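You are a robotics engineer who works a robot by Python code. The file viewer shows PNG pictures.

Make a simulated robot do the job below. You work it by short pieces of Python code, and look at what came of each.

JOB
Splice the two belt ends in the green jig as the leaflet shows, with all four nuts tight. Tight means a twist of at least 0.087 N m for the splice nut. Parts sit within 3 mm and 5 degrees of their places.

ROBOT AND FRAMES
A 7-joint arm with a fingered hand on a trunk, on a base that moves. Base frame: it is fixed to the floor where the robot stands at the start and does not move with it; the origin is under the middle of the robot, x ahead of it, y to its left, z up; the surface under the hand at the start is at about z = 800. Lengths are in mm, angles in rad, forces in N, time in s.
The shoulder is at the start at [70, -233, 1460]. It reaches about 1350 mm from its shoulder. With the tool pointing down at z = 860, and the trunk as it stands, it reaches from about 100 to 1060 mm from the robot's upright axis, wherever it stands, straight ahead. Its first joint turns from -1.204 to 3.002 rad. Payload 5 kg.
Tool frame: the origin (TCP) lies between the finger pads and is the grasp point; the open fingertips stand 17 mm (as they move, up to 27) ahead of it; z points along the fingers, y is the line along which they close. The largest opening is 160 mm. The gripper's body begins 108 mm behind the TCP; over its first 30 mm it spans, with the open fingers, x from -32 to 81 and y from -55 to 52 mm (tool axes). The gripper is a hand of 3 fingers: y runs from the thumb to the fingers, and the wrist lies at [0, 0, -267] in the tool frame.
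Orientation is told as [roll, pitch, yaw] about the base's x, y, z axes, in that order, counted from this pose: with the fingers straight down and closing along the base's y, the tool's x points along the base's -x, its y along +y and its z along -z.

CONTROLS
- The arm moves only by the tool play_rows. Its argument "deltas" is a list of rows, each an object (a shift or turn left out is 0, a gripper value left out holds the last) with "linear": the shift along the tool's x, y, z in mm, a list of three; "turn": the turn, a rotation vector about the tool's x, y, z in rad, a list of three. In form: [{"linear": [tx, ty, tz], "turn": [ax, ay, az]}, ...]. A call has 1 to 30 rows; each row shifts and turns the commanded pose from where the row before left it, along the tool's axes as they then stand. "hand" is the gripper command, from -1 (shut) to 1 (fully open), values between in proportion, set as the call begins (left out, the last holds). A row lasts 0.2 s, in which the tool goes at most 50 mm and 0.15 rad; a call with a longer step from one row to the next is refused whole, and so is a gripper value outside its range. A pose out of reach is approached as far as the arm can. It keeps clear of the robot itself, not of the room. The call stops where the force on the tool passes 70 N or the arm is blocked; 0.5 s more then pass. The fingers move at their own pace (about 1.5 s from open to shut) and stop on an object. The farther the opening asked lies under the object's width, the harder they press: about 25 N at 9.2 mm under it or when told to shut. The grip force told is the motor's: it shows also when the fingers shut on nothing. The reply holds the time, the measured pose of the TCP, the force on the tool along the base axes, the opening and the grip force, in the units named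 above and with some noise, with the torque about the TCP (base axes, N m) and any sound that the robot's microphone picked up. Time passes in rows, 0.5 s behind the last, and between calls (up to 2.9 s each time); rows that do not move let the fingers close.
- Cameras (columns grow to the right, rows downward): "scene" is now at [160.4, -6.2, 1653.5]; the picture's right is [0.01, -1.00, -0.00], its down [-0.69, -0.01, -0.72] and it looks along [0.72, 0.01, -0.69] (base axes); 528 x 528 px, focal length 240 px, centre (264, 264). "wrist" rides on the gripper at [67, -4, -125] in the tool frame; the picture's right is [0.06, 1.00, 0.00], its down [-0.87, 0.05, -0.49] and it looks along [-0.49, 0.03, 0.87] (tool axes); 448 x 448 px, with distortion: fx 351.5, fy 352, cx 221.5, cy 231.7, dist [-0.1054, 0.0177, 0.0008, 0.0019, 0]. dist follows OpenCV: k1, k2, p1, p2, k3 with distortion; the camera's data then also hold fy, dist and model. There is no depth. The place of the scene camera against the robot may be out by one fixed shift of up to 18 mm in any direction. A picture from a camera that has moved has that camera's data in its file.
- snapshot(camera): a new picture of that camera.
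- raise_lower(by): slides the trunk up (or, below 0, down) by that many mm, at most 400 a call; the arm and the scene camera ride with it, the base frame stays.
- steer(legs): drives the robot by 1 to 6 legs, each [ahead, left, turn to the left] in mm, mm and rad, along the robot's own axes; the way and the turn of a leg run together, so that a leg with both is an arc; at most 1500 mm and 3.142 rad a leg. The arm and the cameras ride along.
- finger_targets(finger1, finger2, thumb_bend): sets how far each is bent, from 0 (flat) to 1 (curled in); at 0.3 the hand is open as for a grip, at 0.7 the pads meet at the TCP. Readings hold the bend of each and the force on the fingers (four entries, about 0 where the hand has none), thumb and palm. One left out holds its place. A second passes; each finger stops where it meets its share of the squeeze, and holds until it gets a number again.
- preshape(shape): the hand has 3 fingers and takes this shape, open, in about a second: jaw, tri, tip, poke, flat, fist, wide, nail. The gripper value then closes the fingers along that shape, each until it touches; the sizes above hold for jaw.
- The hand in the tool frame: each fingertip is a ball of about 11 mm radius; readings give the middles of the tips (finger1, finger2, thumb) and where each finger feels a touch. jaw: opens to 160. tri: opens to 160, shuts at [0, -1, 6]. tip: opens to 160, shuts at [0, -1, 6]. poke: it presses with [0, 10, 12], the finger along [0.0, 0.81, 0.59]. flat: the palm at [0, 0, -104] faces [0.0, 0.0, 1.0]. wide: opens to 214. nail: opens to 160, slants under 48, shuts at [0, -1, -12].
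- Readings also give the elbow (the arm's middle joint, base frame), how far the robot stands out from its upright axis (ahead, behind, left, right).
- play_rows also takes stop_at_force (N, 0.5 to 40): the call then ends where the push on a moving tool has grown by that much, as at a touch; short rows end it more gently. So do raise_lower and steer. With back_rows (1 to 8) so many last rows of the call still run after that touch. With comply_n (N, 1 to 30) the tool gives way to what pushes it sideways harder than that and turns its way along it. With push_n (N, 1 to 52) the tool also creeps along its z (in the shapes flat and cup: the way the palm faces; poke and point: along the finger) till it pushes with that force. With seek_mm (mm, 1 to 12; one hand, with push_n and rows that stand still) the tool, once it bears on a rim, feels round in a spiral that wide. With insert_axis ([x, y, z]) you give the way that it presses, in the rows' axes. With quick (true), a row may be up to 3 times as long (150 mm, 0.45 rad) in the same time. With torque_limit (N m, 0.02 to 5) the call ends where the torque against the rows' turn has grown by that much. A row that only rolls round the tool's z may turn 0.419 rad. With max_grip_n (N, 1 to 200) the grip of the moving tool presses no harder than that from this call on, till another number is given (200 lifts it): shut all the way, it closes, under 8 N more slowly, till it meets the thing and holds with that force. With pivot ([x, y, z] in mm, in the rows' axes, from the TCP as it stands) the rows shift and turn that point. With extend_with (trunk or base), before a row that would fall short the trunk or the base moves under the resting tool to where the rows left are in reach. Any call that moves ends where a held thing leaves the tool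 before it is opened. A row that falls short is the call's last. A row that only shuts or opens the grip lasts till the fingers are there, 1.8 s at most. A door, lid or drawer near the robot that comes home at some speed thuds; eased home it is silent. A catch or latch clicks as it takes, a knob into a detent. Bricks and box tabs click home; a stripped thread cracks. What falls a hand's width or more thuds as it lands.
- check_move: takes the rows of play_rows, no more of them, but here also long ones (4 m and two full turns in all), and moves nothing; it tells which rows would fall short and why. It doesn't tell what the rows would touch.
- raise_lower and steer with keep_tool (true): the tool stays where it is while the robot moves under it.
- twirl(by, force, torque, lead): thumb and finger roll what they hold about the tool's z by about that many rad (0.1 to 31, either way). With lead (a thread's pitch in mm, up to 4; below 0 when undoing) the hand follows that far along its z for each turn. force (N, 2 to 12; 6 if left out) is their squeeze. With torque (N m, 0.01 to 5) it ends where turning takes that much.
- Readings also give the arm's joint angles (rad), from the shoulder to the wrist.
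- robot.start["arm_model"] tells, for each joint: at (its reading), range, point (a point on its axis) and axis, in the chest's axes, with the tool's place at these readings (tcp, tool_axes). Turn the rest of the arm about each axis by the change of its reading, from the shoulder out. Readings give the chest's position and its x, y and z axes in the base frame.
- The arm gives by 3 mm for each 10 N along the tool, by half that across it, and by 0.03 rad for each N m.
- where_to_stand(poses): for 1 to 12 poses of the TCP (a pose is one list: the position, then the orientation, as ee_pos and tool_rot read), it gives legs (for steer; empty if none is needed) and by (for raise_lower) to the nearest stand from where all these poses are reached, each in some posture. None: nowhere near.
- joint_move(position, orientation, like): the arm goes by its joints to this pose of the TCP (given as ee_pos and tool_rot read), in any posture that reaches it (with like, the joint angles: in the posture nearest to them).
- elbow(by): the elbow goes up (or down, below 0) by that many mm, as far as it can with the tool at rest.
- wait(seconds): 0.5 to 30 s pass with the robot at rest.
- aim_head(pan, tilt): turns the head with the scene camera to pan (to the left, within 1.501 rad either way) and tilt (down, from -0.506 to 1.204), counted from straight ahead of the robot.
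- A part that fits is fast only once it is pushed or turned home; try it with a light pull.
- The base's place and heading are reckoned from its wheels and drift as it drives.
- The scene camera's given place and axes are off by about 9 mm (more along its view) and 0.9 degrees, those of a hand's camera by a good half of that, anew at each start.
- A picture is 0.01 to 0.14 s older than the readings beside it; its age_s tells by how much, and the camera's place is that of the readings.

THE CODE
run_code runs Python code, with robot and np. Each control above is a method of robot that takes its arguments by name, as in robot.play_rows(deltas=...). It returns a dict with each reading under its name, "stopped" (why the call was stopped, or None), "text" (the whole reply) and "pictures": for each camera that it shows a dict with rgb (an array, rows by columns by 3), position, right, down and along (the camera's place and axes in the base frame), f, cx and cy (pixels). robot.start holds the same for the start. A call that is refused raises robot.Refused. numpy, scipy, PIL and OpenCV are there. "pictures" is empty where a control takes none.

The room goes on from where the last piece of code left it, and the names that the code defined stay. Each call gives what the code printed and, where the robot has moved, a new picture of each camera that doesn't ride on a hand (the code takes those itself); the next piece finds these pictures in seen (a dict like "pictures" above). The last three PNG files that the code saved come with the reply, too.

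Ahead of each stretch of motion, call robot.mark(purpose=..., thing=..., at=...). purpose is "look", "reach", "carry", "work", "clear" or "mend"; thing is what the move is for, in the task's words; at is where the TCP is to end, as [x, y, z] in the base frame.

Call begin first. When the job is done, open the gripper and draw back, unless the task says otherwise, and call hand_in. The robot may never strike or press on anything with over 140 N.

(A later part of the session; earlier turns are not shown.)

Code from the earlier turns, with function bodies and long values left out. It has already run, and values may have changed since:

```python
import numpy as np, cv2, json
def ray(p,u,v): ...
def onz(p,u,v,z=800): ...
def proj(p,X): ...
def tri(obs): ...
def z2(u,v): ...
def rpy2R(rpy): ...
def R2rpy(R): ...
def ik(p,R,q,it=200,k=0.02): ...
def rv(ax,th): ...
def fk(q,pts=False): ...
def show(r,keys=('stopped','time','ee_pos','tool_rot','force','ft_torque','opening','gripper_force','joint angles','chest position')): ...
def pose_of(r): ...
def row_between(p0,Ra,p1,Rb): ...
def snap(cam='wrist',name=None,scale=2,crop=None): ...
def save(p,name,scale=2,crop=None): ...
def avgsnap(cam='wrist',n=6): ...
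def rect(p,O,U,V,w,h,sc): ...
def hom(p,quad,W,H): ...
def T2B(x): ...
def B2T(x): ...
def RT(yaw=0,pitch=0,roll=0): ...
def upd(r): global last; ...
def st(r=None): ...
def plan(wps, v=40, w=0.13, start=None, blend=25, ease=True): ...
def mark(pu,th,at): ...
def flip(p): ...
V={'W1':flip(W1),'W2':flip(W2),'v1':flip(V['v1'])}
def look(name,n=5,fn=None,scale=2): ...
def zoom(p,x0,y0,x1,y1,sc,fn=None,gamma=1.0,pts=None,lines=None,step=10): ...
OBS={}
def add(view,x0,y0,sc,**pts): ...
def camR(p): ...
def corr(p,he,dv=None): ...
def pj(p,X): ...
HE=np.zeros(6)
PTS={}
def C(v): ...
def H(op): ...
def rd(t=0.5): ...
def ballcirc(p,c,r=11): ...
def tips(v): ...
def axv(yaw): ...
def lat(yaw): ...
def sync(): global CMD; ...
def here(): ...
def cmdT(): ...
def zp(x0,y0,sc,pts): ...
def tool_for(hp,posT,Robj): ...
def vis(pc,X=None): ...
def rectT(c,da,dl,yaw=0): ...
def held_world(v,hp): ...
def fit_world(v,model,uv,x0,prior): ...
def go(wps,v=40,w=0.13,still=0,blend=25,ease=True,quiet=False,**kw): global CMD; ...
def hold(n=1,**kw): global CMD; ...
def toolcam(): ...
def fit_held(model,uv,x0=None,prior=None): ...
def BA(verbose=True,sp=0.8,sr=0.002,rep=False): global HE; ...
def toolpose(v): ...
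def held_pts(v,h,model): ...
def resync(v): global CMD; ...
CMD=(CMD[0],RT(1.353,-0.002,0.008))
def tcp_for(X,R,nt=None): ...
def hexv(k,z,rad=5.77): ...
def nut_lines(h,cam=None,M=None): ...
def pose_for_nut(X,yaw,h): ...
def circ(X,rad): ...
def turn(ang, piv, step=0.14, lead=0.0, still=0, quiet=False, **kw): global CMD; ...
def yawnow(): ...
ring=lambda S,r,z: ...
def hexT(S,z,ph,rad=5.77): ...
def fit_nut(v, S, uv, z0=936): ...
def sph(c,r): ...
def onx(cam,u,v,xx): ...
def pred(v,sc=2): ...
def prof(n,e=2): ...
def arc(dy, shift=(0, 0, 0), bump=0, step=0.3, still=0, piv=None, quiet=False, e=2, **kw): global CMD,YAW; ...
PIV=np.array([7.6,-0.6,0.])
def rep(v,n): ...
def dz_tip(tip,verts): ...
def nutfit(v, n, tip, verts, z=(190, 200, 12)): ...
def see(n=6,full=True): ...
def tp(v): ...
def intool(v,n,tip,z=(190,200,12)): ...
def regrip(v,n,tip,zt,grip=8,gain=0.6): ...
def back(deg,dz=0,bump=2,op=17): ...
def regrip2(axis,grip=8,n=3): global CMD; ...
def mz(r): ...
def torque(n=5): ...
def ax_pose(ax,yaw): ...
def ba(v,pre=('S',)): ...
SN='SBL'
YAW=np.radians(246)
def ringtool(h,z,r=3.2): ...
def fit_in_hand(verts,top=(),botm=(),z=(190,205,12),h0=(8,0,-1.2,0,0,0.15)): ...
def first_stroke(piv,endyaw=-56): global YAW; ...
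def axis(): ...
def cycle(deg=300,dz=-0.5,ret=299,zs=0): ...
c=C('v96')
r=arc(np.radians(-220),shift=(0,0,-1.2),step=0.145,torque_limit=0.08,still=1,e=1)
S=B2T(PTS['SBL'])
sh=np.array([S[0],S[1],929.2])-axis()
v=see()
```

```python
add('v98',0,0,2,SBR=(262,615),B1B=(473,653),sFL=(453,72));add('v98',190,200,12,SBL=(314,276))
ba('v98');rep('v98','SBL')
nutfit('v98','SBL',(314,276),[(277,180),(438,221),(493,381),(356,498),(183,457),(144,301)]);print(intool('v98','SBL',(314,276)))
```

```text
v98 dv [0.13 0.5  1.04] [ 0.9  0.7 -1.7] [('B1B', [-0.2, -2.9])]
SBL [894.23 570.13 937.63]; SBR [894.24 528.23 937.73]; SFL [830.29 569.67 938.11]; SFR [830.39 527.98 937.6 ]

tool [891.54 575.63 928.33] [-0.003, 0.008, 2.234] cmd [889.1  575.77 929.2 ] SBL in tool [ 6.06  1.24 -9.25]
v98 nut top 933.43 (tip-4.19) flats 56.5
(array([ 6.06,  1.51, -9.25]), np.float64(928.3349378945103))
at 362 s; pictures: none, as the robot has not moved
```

```python
p,R=CMD;ax=B2T(p+R@(PIV+np.array([-1.3,1.5,-0.6])))
mark('work','splice nut',ax_pose(ax,30)[0])
go(ax_pose(ax,128),v=10,quiet=True,ease=False)
r=hold(1,hand=-1,max_grip_n=25)
r=arc(np.radians(-90),shift=(1.0,0,-0.5),step=0.09,torque_limit=0.12,still=2,e=1);print('Mz',mz(r))
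v=see()
```

```text
t 363.7 stop None | T [888.74 575.79 929.2 ] rpy [-0.003, 0.009, 2.233] | F [1.77 0.13 0.6 ] M [-0.01  0.06  0.05] | open 0.0 grip 24.7 | q [ 1.58  0.15 -2.17  1.74 -0.98 -0.09 -0.67] | chest z 1547.9
    mean force: [0.72, 0.16, 0.63]
    finger forces: [15.0, 0.0, 0.0, 0.1, 18.8, 0.1]
    fingertips: [[15.4, 12.3, -10.5], [-15.1, 0.7, -17.2], [0.6, -12.1, -12.7]]
    touch: [[9.0, 5.0, -1.2], -, [5.4, -5.3, -2.8]]
    joints allow a turn about the tool's z of: [3.84, -2.443]
t 368.2 stop None | T [900.75 573.68 930.2 ] rpy [-0.008, -0.003, 0.662] | F [ 1.43 -4.38  3.2 ] M [-0.    0.04  0.06] | open 0.0 grip 25.0 | q [ 1.43  0.23 -1.95  1.69 -1.18 -0.19  0.79] | chest z 1548.9
    mean force: [0.49, -4.18, 3.71]
    finger forces: [17.8, 0.0, 0.1, 0.0, 24.8, 0.0]
    fingertips: [[15.4, 12.3, -10.5], [-15.4, 0.5, -15.2], [-0.3, -13.0, -11.5]]
    touch: [[8.8, 5.9, 0.3], -, [5.3, -4.7, -1.8]]
    joints allow a turn about the tool's z of: [2.269, -4.014]
    yaw 38.0 axis cmd [893.27 570.26 929.3 ]
Mz 0.029027404457765128
v99 tool [900.06 575.24 929.65] cmd [898.89 575.41 929.3 ]
at 368 s; pictures: scene, b.png, a.png
```

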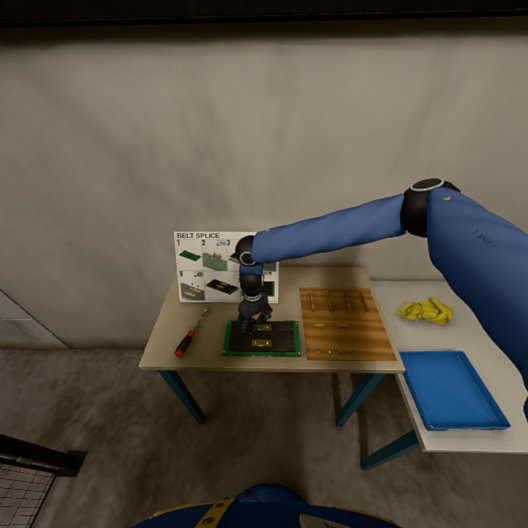

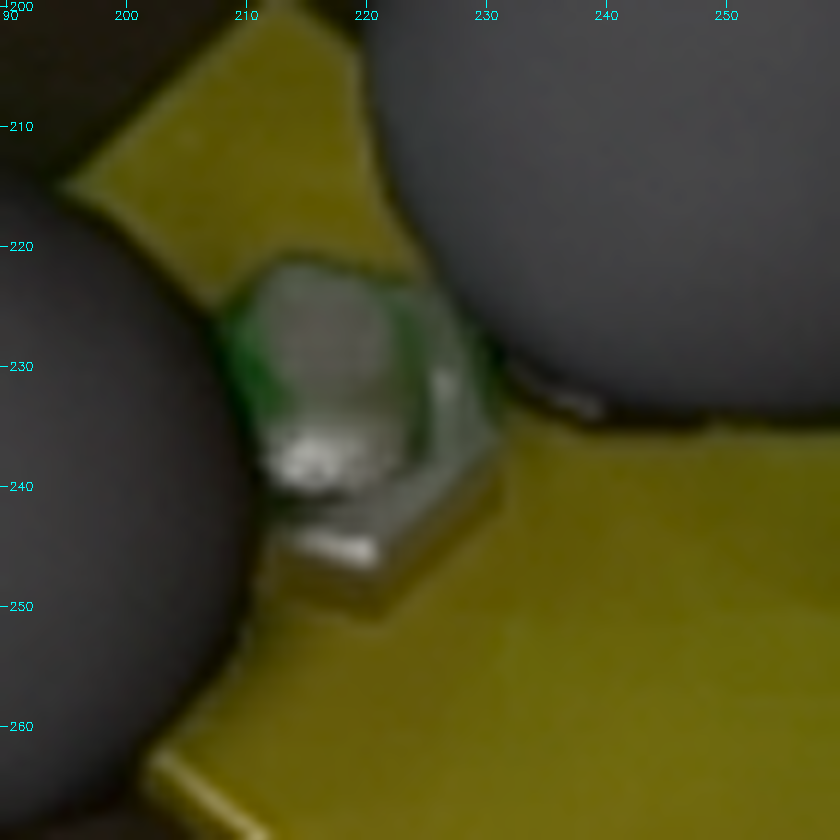

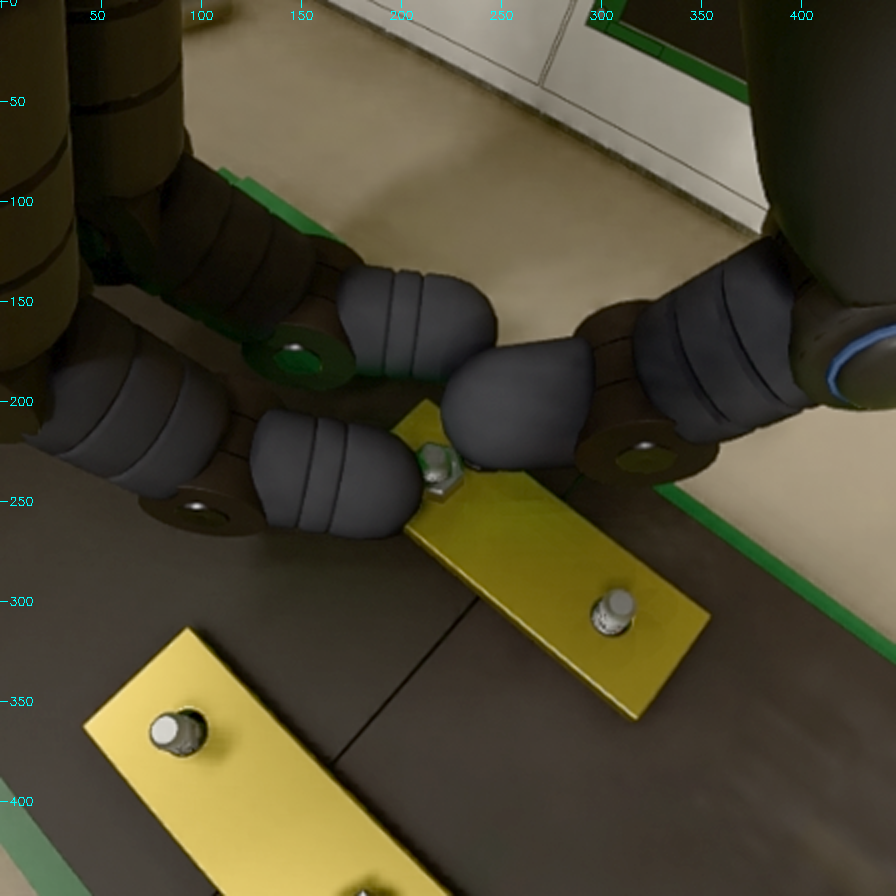

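```python
mark('work','splice nut',ax_pose(axis(),7)[0])
r=arc(np.radians(-31),shift=(0.3,-0.5,0),step=0.06,torque_limit=0.11,still=2,e=1);print('Mz',mz(r))
torque(3)
v=see(4,False);zoom(V[v],190,200,260,270,12,'c.png',gamma=0.55)
```

```text
t 370.8 stop None | T [900.92 568.41 928.9 ] rpy [-0.006, -0.004, 0.122] | F [ 0.87 -2.88  3.5 ] M [0.02 0.07 0.13] | open 0.0 grip 25.0 | q [ 1.39  0.25 -1.88  1.68 -1.24 -0.22  1.31] | chest z 1545.5
    mean force: [-0.92, -3.14, 3.48]
    finger forces: [19.4, 0.1, 0.0, 0.0, 26.5, 0.0]
    fingertips: [[15.4, 12.3, -10.5], [-15.4, 0.5, -15.2], [-0.3, -13.0, -11.5]]
    touch: [[8.7, 6.6, -0.3], -, [4.6, -4.8, -1.6]]
    joints allow a turn about the tool's z of: [1.745, -4.538]
    yaw 7.0 axis cmd [893.57 569.76 929.3 ]
Mz 0.10525268065823702
Mz about nut [0.062, 0.071, 0.079] mean 0.071 F [ 0.27 -3.18  3.4 ] M [0.002, 0.043, 0.097] [19.5, 0.0, 0.1, 0.1, 26.5, 0.1] [[8.2, 6.5, 0.1], None, [4.8, -5.2, -2.6]]
v100 tool [901.99 570.16 930.21] cmd [901.04 571.28 929.3 ]
at 372 s; pictures: scene, b.png, c.png
```

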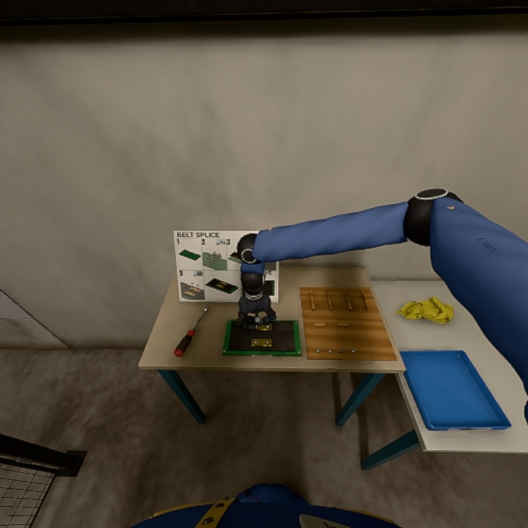

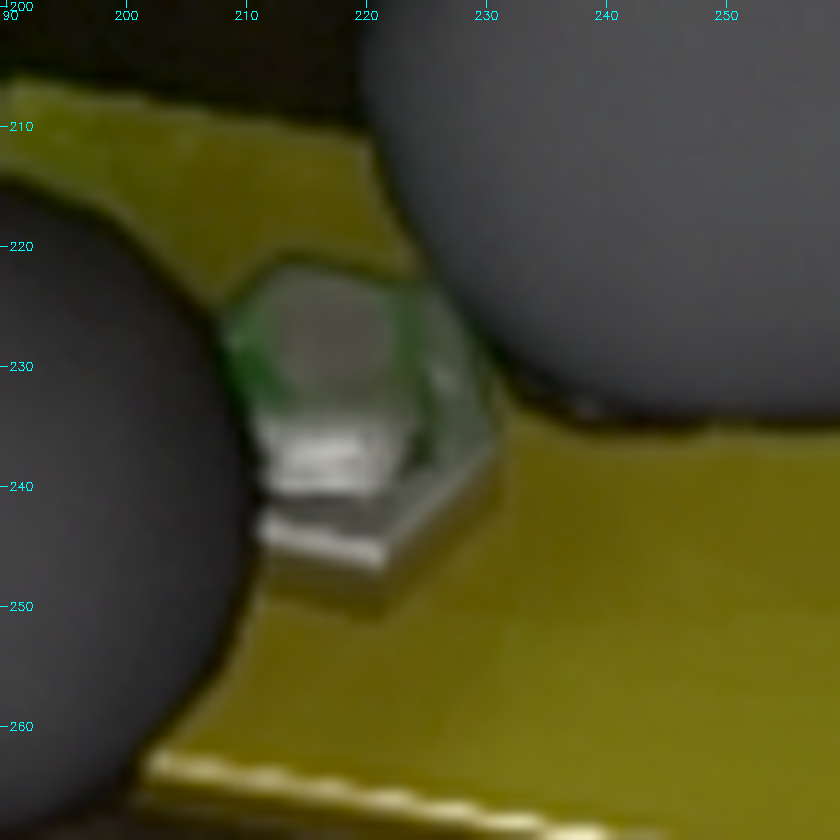

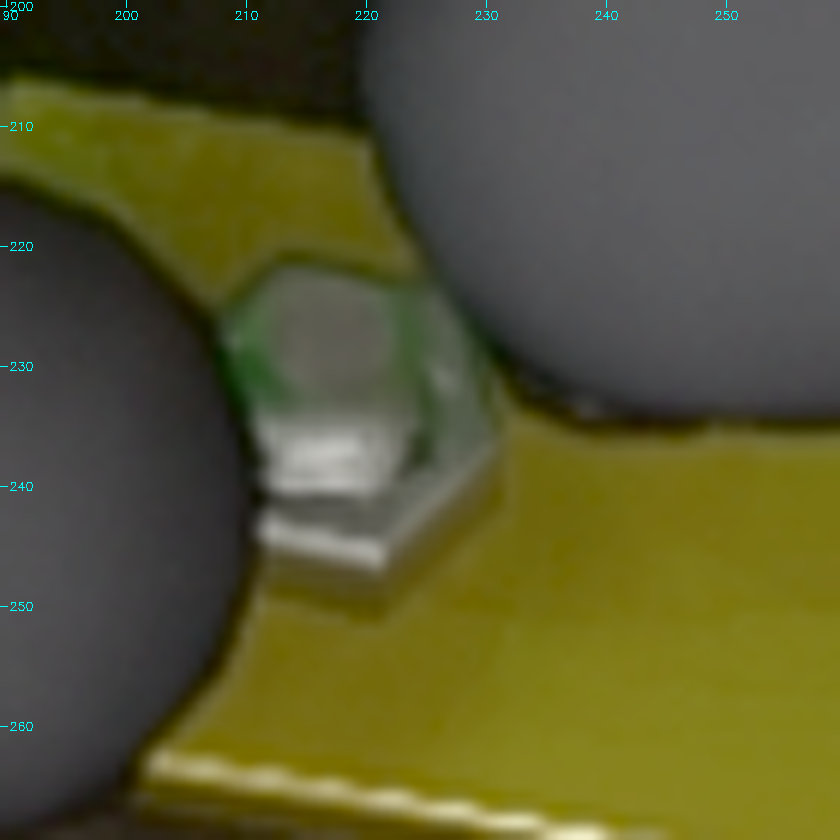

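```python
mark('work','splice nut',ax_pose(axis(),67)[0])
upd(robot.play_rows(deltas=[{'linear':[0,0,0]}],hand=H(15)))
arc(np.radians(60),shift=(0,-0.2,0.5),step=0.2,still=1)
v=see();pred(v)
```

```text
t 376.4 stop None | T [897.91 577.53 929.5 ] rpy [-0.006, 0.002, 1.174] | F [ 0.11 -0.28  0.  ] M [-0.01  0.03 -0.03] | open 14.7 grip 0.1 | q [ 1.48  0.21 -2.01  1.7  -1.13 -0.16  0.31] | chest z 1546.1
    finger forces: [0.0, 0.1, 0.1, 0.1, 0.1, 0.1]
    fingertips: [[14.9, 18.7, -10.7], [-14.3, 18.2, -11.9], [0.6, -20.4, -12.7]]
    joints allow a turn about the tool's z of: [2.793, -3.491]
    yaw 67.0 axis cmd [893.57 569.56 929.8 ]
v101 tool [897.62 576.32 929.17] cmd [895.98 576.79 929.8 ]
{'SFR': (121, 815), 'SFL': (86, 561), 'SBR': (521, 674), 'SBL': (436, 452), 'B1B': (605, 531), 'sBL': (402, 140)}
at 376 s; pictures: scene, b.png, a.png
```

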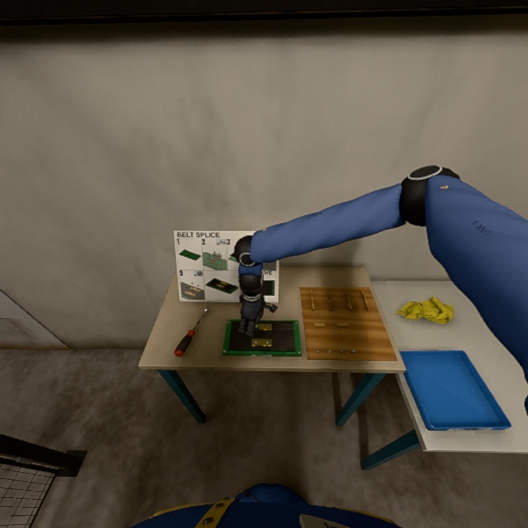

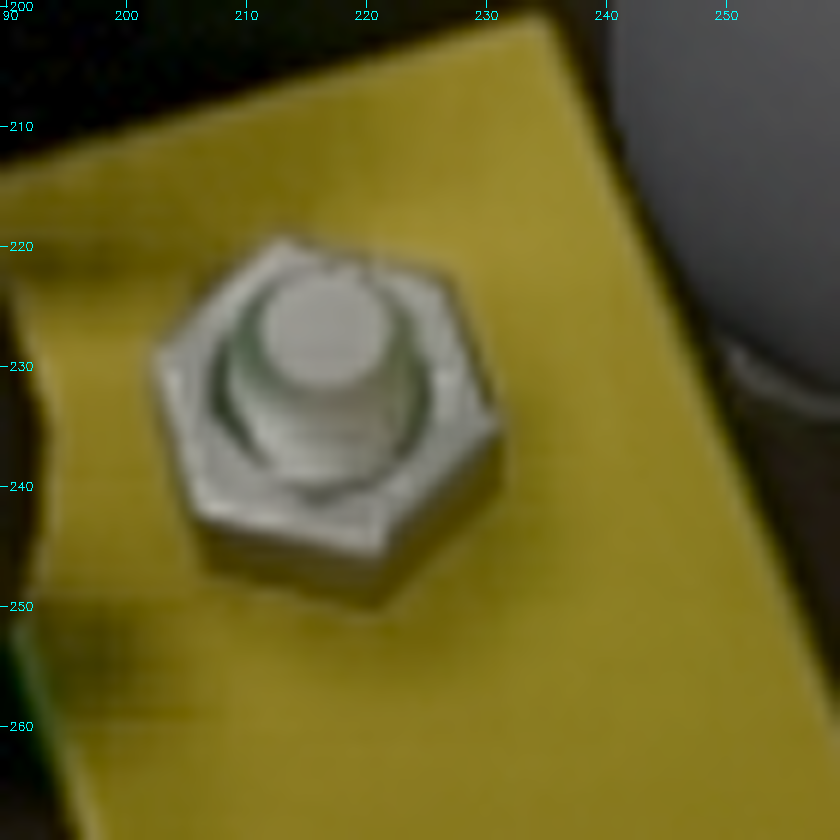

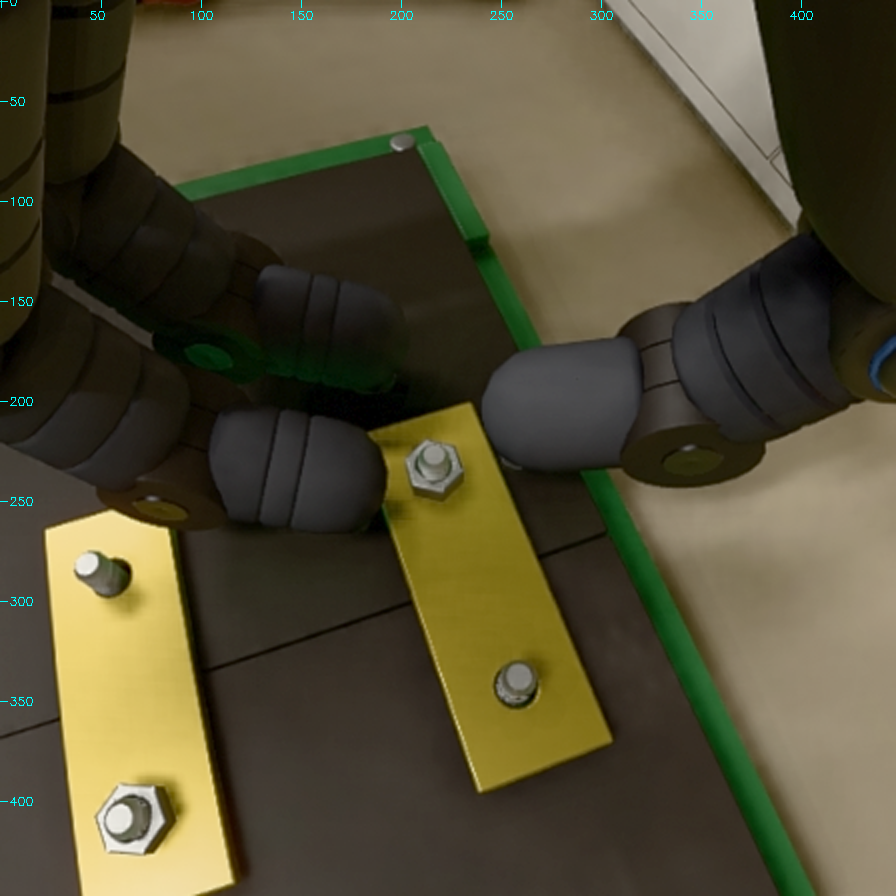

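```python
nutfit('v101','SBL',(325,330),[(282,237),(450,278),(503,424),(378,558),(198,514),(152,362)]);del OBS[('v101','SBL')]
mark('work','splice nut',ax_pose(axis(),31)[0])
r=hold(1,hand=-1,max_grip_n=25)
r=arc(np.radians(-36),step=0.05,torque_limit=0.15,still=2,e=1);print('Mz',mz(r))
torque(4)
v=see()
```

```text
v101 nut top 933.26 (tip-4.37) flats 57.7
t 377.9 stop None | T [898.32 575.87 929.1 ] rpy [-0.006, 0.001, 1.171] | F [ 1.84 -0.91  1.2 ] M [0.02 0.02 0.05] | open 0.0 grip 25.1 | q [ 1.48  0.21 -2.01  1.7  -1.13 -0.16  0.31] | chest z 1546.1
    mean force: [0.14, -0.28, 0.23]
    finger forces: [15.2, 0.1, 0.1, 0.1, 19.9, 0.0]
    fingertips: [[15.1, 13.3, -10.2], [-15.0, 0.9, -16.2], [0.1, -11.2, -13.0]]
    touch: [[9.4, 6.0, -1.3], -, [5.5, -4.1, -3.3]]
    joints allow a turn about the tool's z of: [2.793, -3.491]
t 382.7 stop None | T [901.52 572.48 931.2 ] rpy [-0.005, -0.003, 0.549] | F [ 1.77 -2.43  4.1 ] M [-0.01 -0.    0.15] | open 0.0 grip 25.1 | q [ 1.42  0.24 -1.93  1.69 -1.2  -0.2   0.9 ] | chest z 1547.8
    mean force: [1.0, -2.66, 3.0]
    finger forces: [21.2, 0.0, 0.1, 0.1, 27.9, 0.0]
    fingertips: [[15.1, 13.3, -10.2], [-14.9, 0.2, -15.1], [-0.3, -11.0, -12.3]]
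    touch: [[8.7, 7.0, -0.1], -, [5.2, -4.4, -1.9]]
    joints allow a turn about the tool's z of: [2.094, -4.189]
    yaw 31.0 axis cmd [893.57 569.56 929.8 ]
Mz 0.12842674068155166
Mz about nut [0.138, 0.113, 0.096, 0.114] mean 0.115 F [ 4.48 -1.47  2.57] M [-0.001, 0.037, 0.14] [19.2, 0.1, 0.0, 0.0, 27.7, 0.0] [[9.9, 7.1, -0.3], None, [4.6, -3.8, -2.3]]
v102 tool [900.91 572.99 930.61] cmd [899.77 573.98 929.8 ]
at 385 s; pictures: scene, b.png, a.png
```

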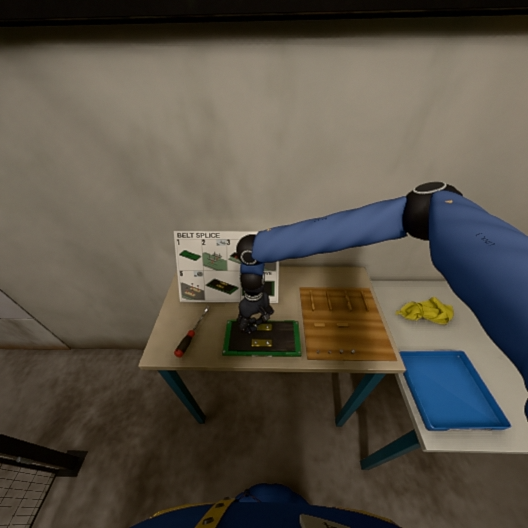

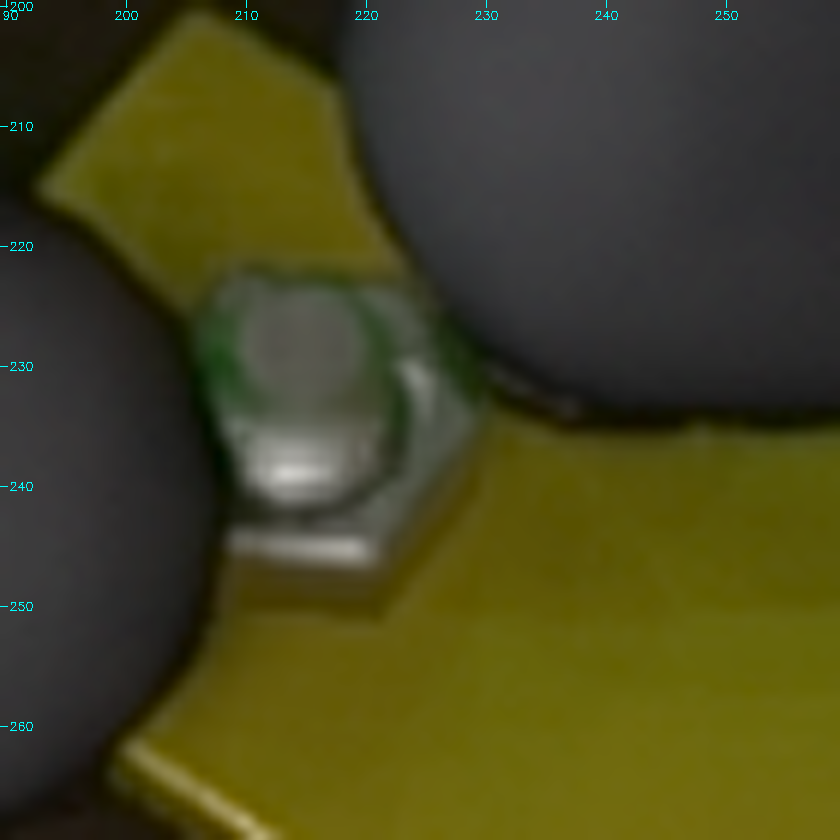

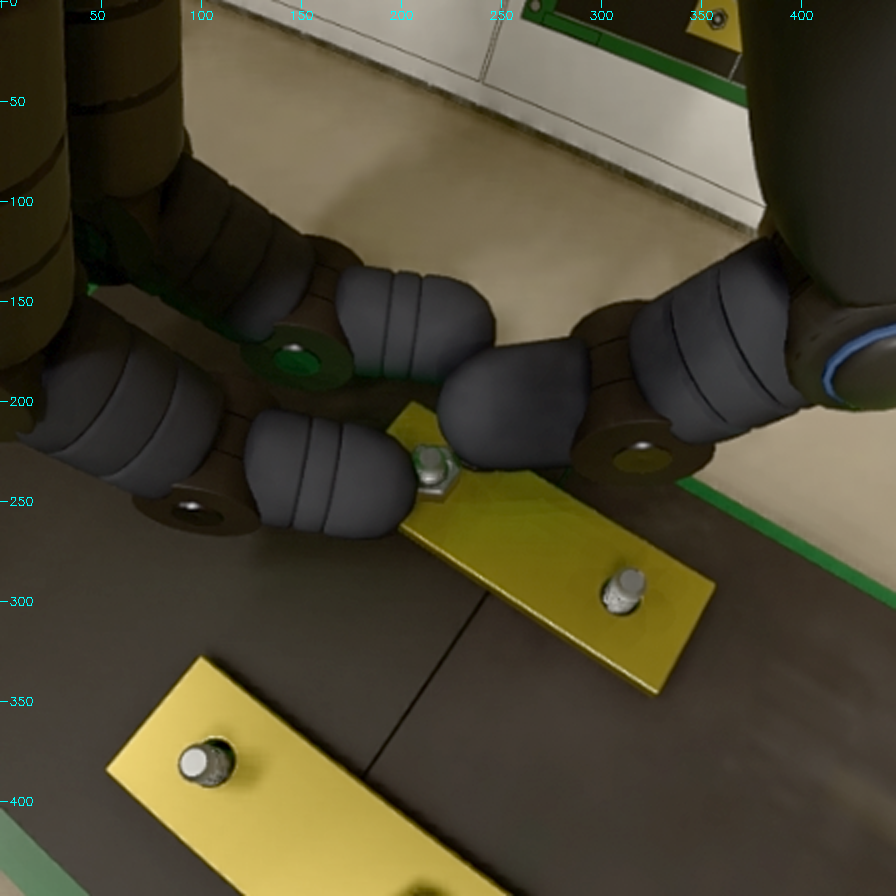

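```python
mark('work','splice nut',ax_pose(axis(),19)[0])
r=arc(np.radians(-12),shift=(0.4,-0.2,0),step=0.04,torque_limit=0.06,still=2,e=1);print('Mz',mz(r))
torque(3)
v=see(4,False)
```

```text
t 387.8 stop None | T [900.28 571.8  930.8 ] rpy [-0.005, -0.001, 0.331] | F [ 1.7  -0.54  2.9 ] M [-0.02  0.    0.19] | open 0.0 grip 25.3 | q [ 1.4   0.25 -1.9   1.68 -1.23 -0.22  1.1 ] | chest z 1547.8
    mean force: [1.62, -1.89, 3.41]
    finger forces: [23.8, 0.0, 0.0, 0.0, 30.1, 0.1]
    fingertips: [[15.1, 13.3, -10.2], [-14.7, 0.6, -14.8], [-0.3, -11.0, -12.3]]
    touch: [[8.3, 6.6, 0.2], -, [5.4, -4.5, -1.4]]
    joints allow a turn about the tool's z of: [1.92, -4.363]
    yaw 19.0 axis cmd [893.97 569.36 929.8 ]
Mz 0.17499457893095507
Mz about nut [0.14, 0.158, 0.197] mean 0.165 F [ 2.03 -1.13  3.7 ] M [-0.007, 0.037, 0.177] [23.7, 0.0, 0.1, 0.0, 30.2, 0.1] [[8.5, 7.1, 0.5], None, [5.5, -3.4, -2.5]]
v103 tool [900.77 570.66 930.38] cmd [900.96 572.4  929.8 ]
at 389 s; pictures: scene, b.png
```

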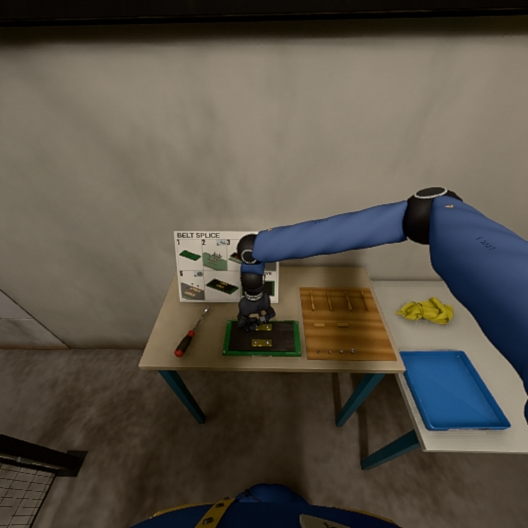

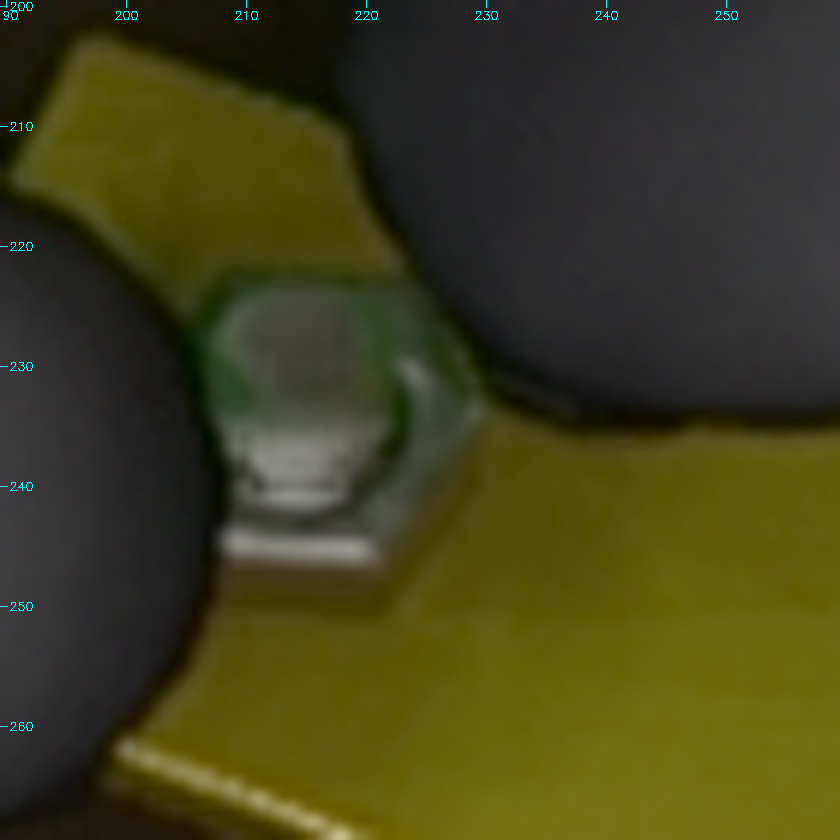

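```python
def to_post(n):
    global YAW
    mark('clear','splice nut',cmdT()+np.array([0,0,20]))
    hold(1,hand=H(17),max_grip_n=7)
    ax=axis();N=B2T(PTS[n]);y0=np.degrees(YAW)
    mark('reach','splice nut',ax_pose([N[0],N[1],916.7],126)[0])
    go([ax_pose(ax+[0,0,32],y0),ax_pose([N[0],N[1]+15,962],122),ax_pose([N[0],N[1],930],126)],v=45,w=0.14,blend=22,still=1);YAW=np.radians(126)
    v=see();c=corr(V[v],HE)
    zoom(V[v],190,215,260,285,12,'b.png',gamma=0.7,lines=[pj(c,hexT(N,N[2],0))]);return v
v=to_post('n3')
```

```text
t 391.4 stop None | T [900.32 571.71 930.8 ] rpy [-0.003, -0.002, 0.337] | F [-0.15  0.69  0.  ] M [-0.01  0.01 -0.05] | open 16.6 grip 0.2 | q [ 1.4   0.25 -1.9   1.68 -1.23 -0.21  1.09] | chest z 1547.8
    mean force: [0.24, 0.04, 0.54]
    finger forces: [0.1, 0.0, 0.0, 0.1, 0.0, 0.0]
    fingertips: [[15.3, 18.6, -11.4], [-15.0, 18.2, -12.4], [-0.4, -20.5, -13.4]]
    joints allow a turn about the tool's z of: [1.92, -4.363]
t 395.2 stop None | T [804.96 274.89 929.8 ] rpy [-0.005, 0.005, 2.196] | F [ 0.57 -0.1   0.3 ] M [0.01 0.01 0.02] | open 16.6 grip 0.0 | q [ 1.56  0.75 -2.18  2.08 -1.02 -0.31 -0.95] | chest z 1542.2
    finger forces: [0.1, 0.0, 0.1, 0.0, 0.0, 0.1]
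    fingertips: [[15.3, 18.6, -11.4], [-15.0, 18.2, -12.4], [-0.4, -20.5, -13.4]]
    joints allow a turn about the tool's z of: [4.014, -2.094]
v104 tool [806.53 274.84 929.3 ] cmd [804.18 274.68 930.  ]
at 395 s; pictures: scene, a.png, b.png
```

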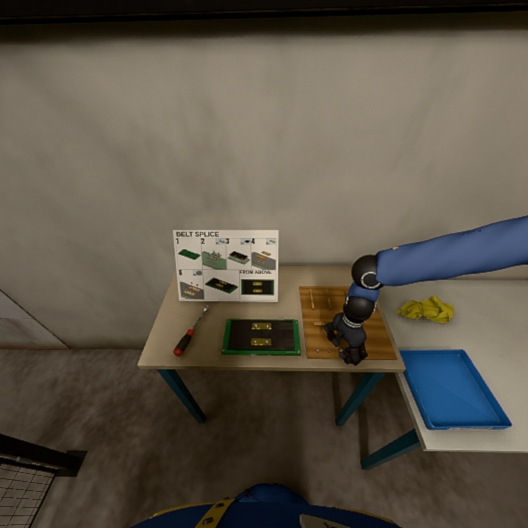

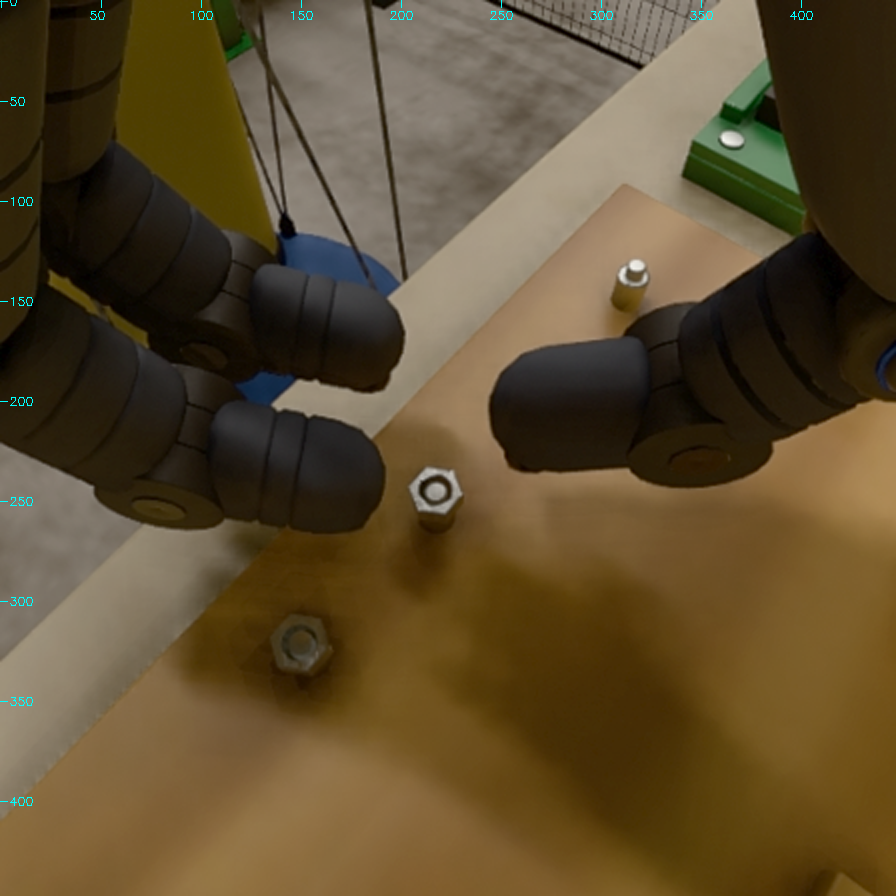

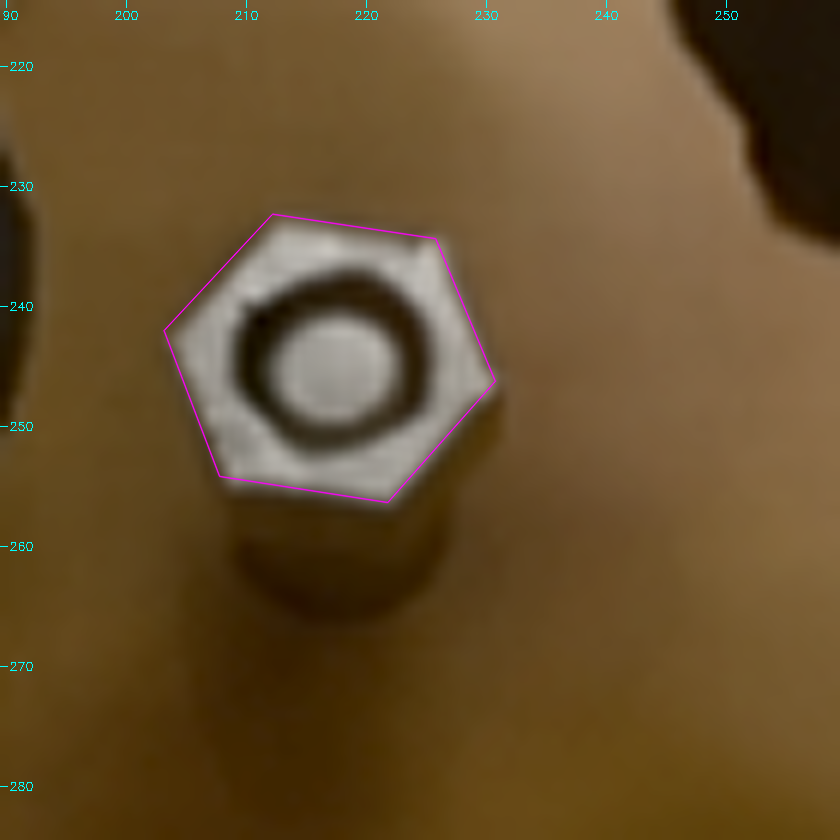

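```python
add(v,190,215,12,n3=(335,364));add(v,0,0,2,n4=(301,643),sF=(732,139),bdFL=(625,183))
ba(v,('n',));rep(v,'n3');resync(v)
N=B2T(PTS['n3'])
tg=ax_pose(np.array([N[0],N[1],916.9]),126)
mark('reach','splice nut',tg[0])
go([(tg[0]+[0,0,7],tg[1]),tg],v=20,blend=3,still=1,hand=H(15))
v=see()
```

```text
v104 dv [-0.63  0.22 -0.22] [-0.5  0.5 -0.4] []
n1 [808.55 348.6  920.24]; n2 [808.83 308.68 920.48]; n3 [809.15 268.88 920.11]; n4 [809.4  229.1  920.18]

tool [805.86 275.02 929.08] [-0.004, 0.006, 2.196] cmd [804.18 274.68 930.  ] n3 in tool [6.85 0.97 9.01]
cmd [804.18 274.68 930.  ] [0.0, 0.0, 2.199] seen [805.86 275.02 929.08] [-0.004, 0.006, 2.196]
t 395.7 stop None | T [803.61 273.1  917.1 ] rpy [-0.005, 0.005, 2.196] | F [0.27 0.42 0.5 ] M [0.01 0.01 0.02] | open 15.9 grip 0.1 | q [ 1.54  0.75 -2.19  2.06 -1.   -0.32 -0.96] | chest z 1542.2
    finger forces: [0.0, 0.0, 0.0, 0.1, 0.0, 0.1]
    fingertips: [[15.1, 18.2, -11.4], [-15.0, 18.2, -12.4], [0.3, -19.5, -12.6]]
    joints allow a turn about the tool's z of: [4.014, -2.094]
v105 tool [805.22 274.46 917.64] cmd [804.2  274.68 916.9 ]
at 396 s; pictures: scene, b.png, a.png
```

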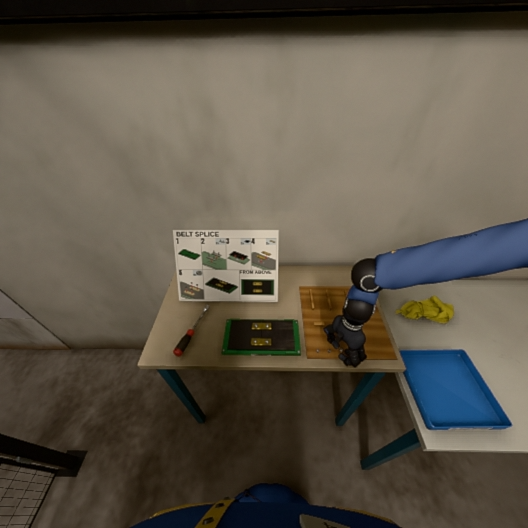

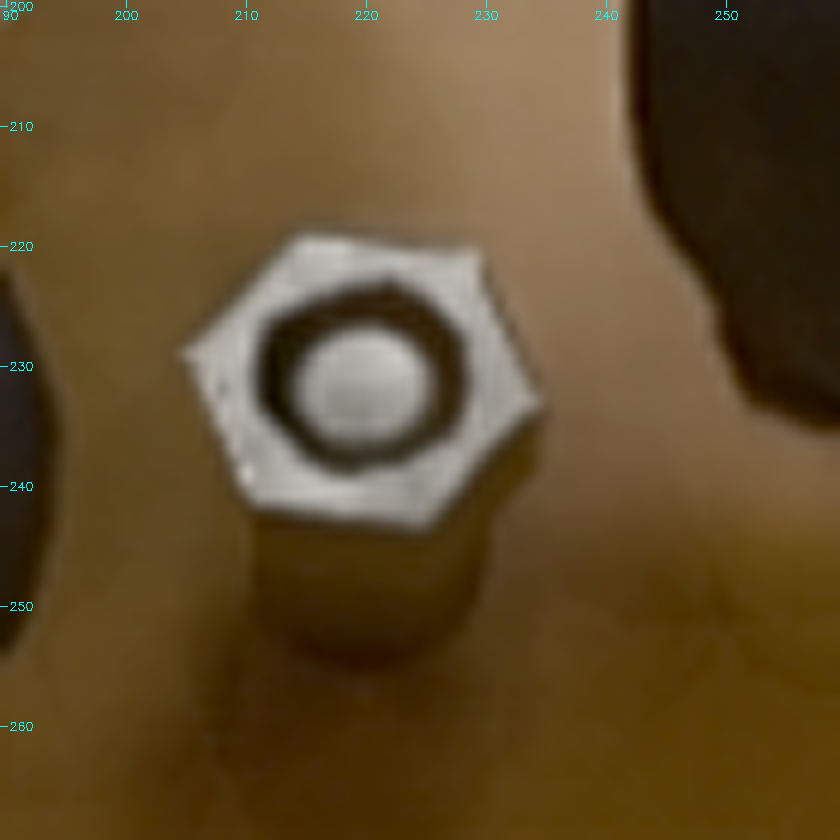

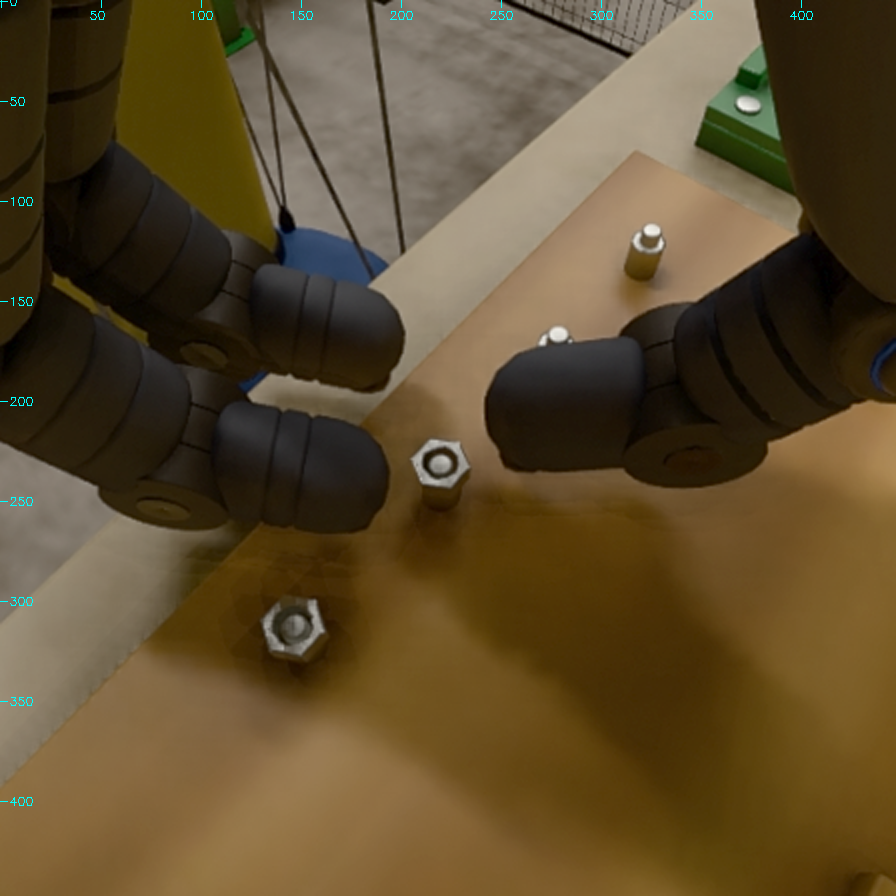

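```python
add(v,190,200,12,n3=(362,379));add(v,0,0,2,n4=(294,627),sF=(748,104),bdFL=(636,150))
ba(v,('n',));rep(v,'n3')
def pinch(v,n):
    P0,R=toolpose(v);x=R.T@(PTS[n]-P0)
    p,Rc=CMD;d=np.array([x[0]-7.6,x[1]+0.3,x[2]+3.8])*np.array([0.6,0.5,0.7]);print(d)
    mark('reach','splice nut',B2T(p+Rc@d))
    if np.linalg.norm(d)>0.5: go((B2T(p+Rc@d),Rc),v=10,quiet=True,ease=False)
    hold(1,hand=-1,max_grip_n=7)
    return see(4,False)
v=pinch(v,'n3')
```

```text
v105 dv [ 0.02 -0.21 -0.52] [-0.4 -0.1 -0.4] []
n1 [808.55 348.6  920.26]; n2 [808.82 308.69 920.5 ]; n3 [809.12 268.9  920.19]; n4 [809.44 229.11 920.19]

tool [805.28 274.21 917.09] [-0.002, 0.006, 2.194] cmd [804.2  274.68 916.9 ] n3 in tool [ 6.58 -0.02 -3.06]
[-0.61  0.14  0.52]
t 397.4 stop None | T [803.92 274.82 917.2 ] rpy [-0.005, 0.005, 2.196] | F [ 0.12  1.11 -0.2 ] M [-0.02 -0.01 -0.02] | open 1.4 grip 7.6 | q [ 1.54  0.75 -2.19  2.06 -1.   -0.32 -0.96] | chest z 1542.2
    mean force: [0.1, -0.02, 0.3]
    finger forces: [4.5, 0.0, 0.0, 0.0, 4.4, 0.0]
    fingertips: [[15.1, 12.2, -10.9], [-15.0, 8.9, -13.4], [-0.3, -13.6, -12.9]]
    touch: [[9.7, 4.5, -1.3], -, [6.9, -5.3, -2.5]]
    joints allow a turn about the tool's z of: [4.014, -2.094]
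v106 tool [805.48 275.65 916.98] cmd [803.72 275.09 916.38]
at 397 s; pictures: scene, b.png
```

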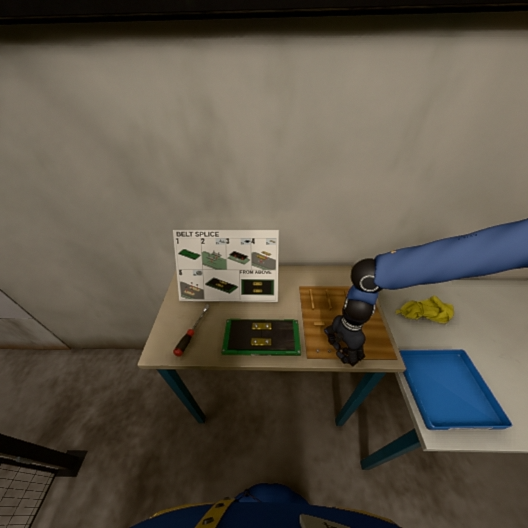

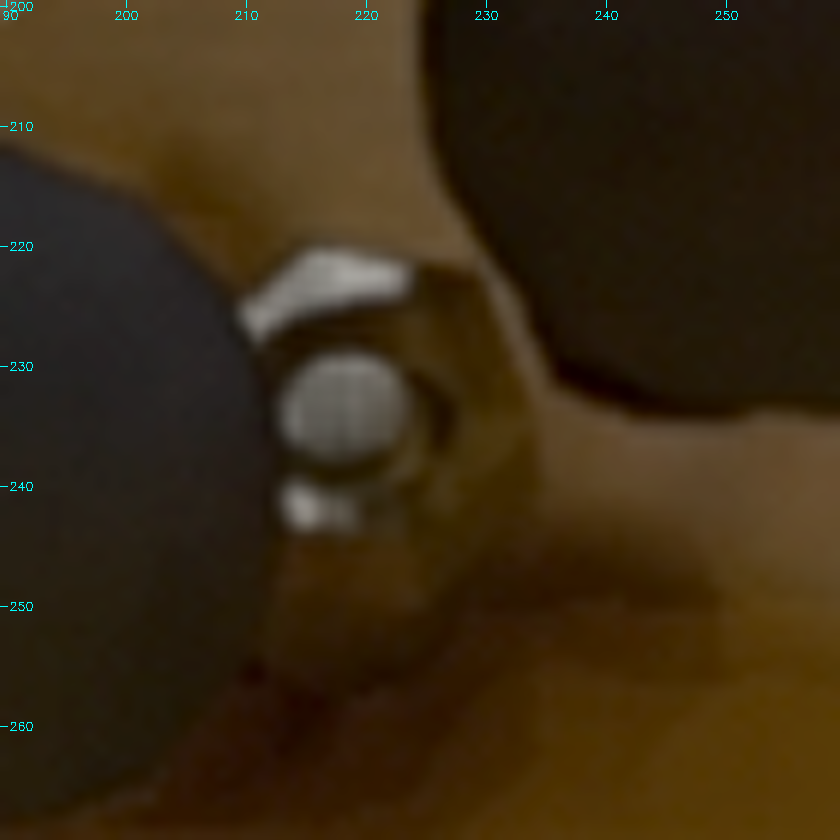

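```python
def to_stud(n):
    global YAW,S,SN
    ax=axis();S=B2T(PTS[n]);SN=n
    mark('carry','splice nut',ax_pose([S[0],S[1],933.5],246)[0])
    r=go([ax_pose(ax+[0,0,10],126)],v=12,quiet=True,max_grip_n=7);assert not r['stopped']
    r=go([ax_pose(ax+[0,0,48],128),ax_pose([S[0]-3,S[1]-15,968],240),ax_pose([S[0],S[1],944.5],246)],v=40,w=0.14,blend=20,still=1);YAW=np.radians(246)
    v=see();pred(v)
    c=corr(V[v],HE);zoom(V[v],190,205,260,275,12,'b.png',gamma=0.55,pts=pj(c,PTS[SN][None]));return v
v=to_stud('SFL')
```

```text
t 402.7 stop None | T [826.65 561.61 944.9 ] rpy [0.008, 0.001, -1.988] | F [0.94 0.35 0.1 ] M [ 0.02 -0.   -0.03] | open 0.0 grip 7.1 | q [ 1.63  0.17 -2.18  1.92 -0.99 -0.15 -2.61] | chest z 1533.8
    finger forces: [5.5, 0.1, 0.1, 0.0, 5.4, 0.1]
    fingertips: [[14.3, 10.5, -10.7], [-14.9, 7.5, -13.0], [0.3, -13.1, -12.7]]
    touch: [[9.7, 4.4, -1.5], -, [7.0, -5.5, -1.7]]
    joints allow a turn about the tool's z of: [5.76, -0.524]
v107 tool [826.57 562.92 945.25] cmd [827.75 562.47 944.5 ]
{'SFR': (376, 337), 'SFL': (438, 491), 'SBR': (100, 423), 'SBL': (127, 600), 'B1F': (518, 405), 'B1B': (18, 571), 'sF': (361, 109), 'sB': (9, 204)}
at 403 s; pictures: scene, a.png, b.png
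```

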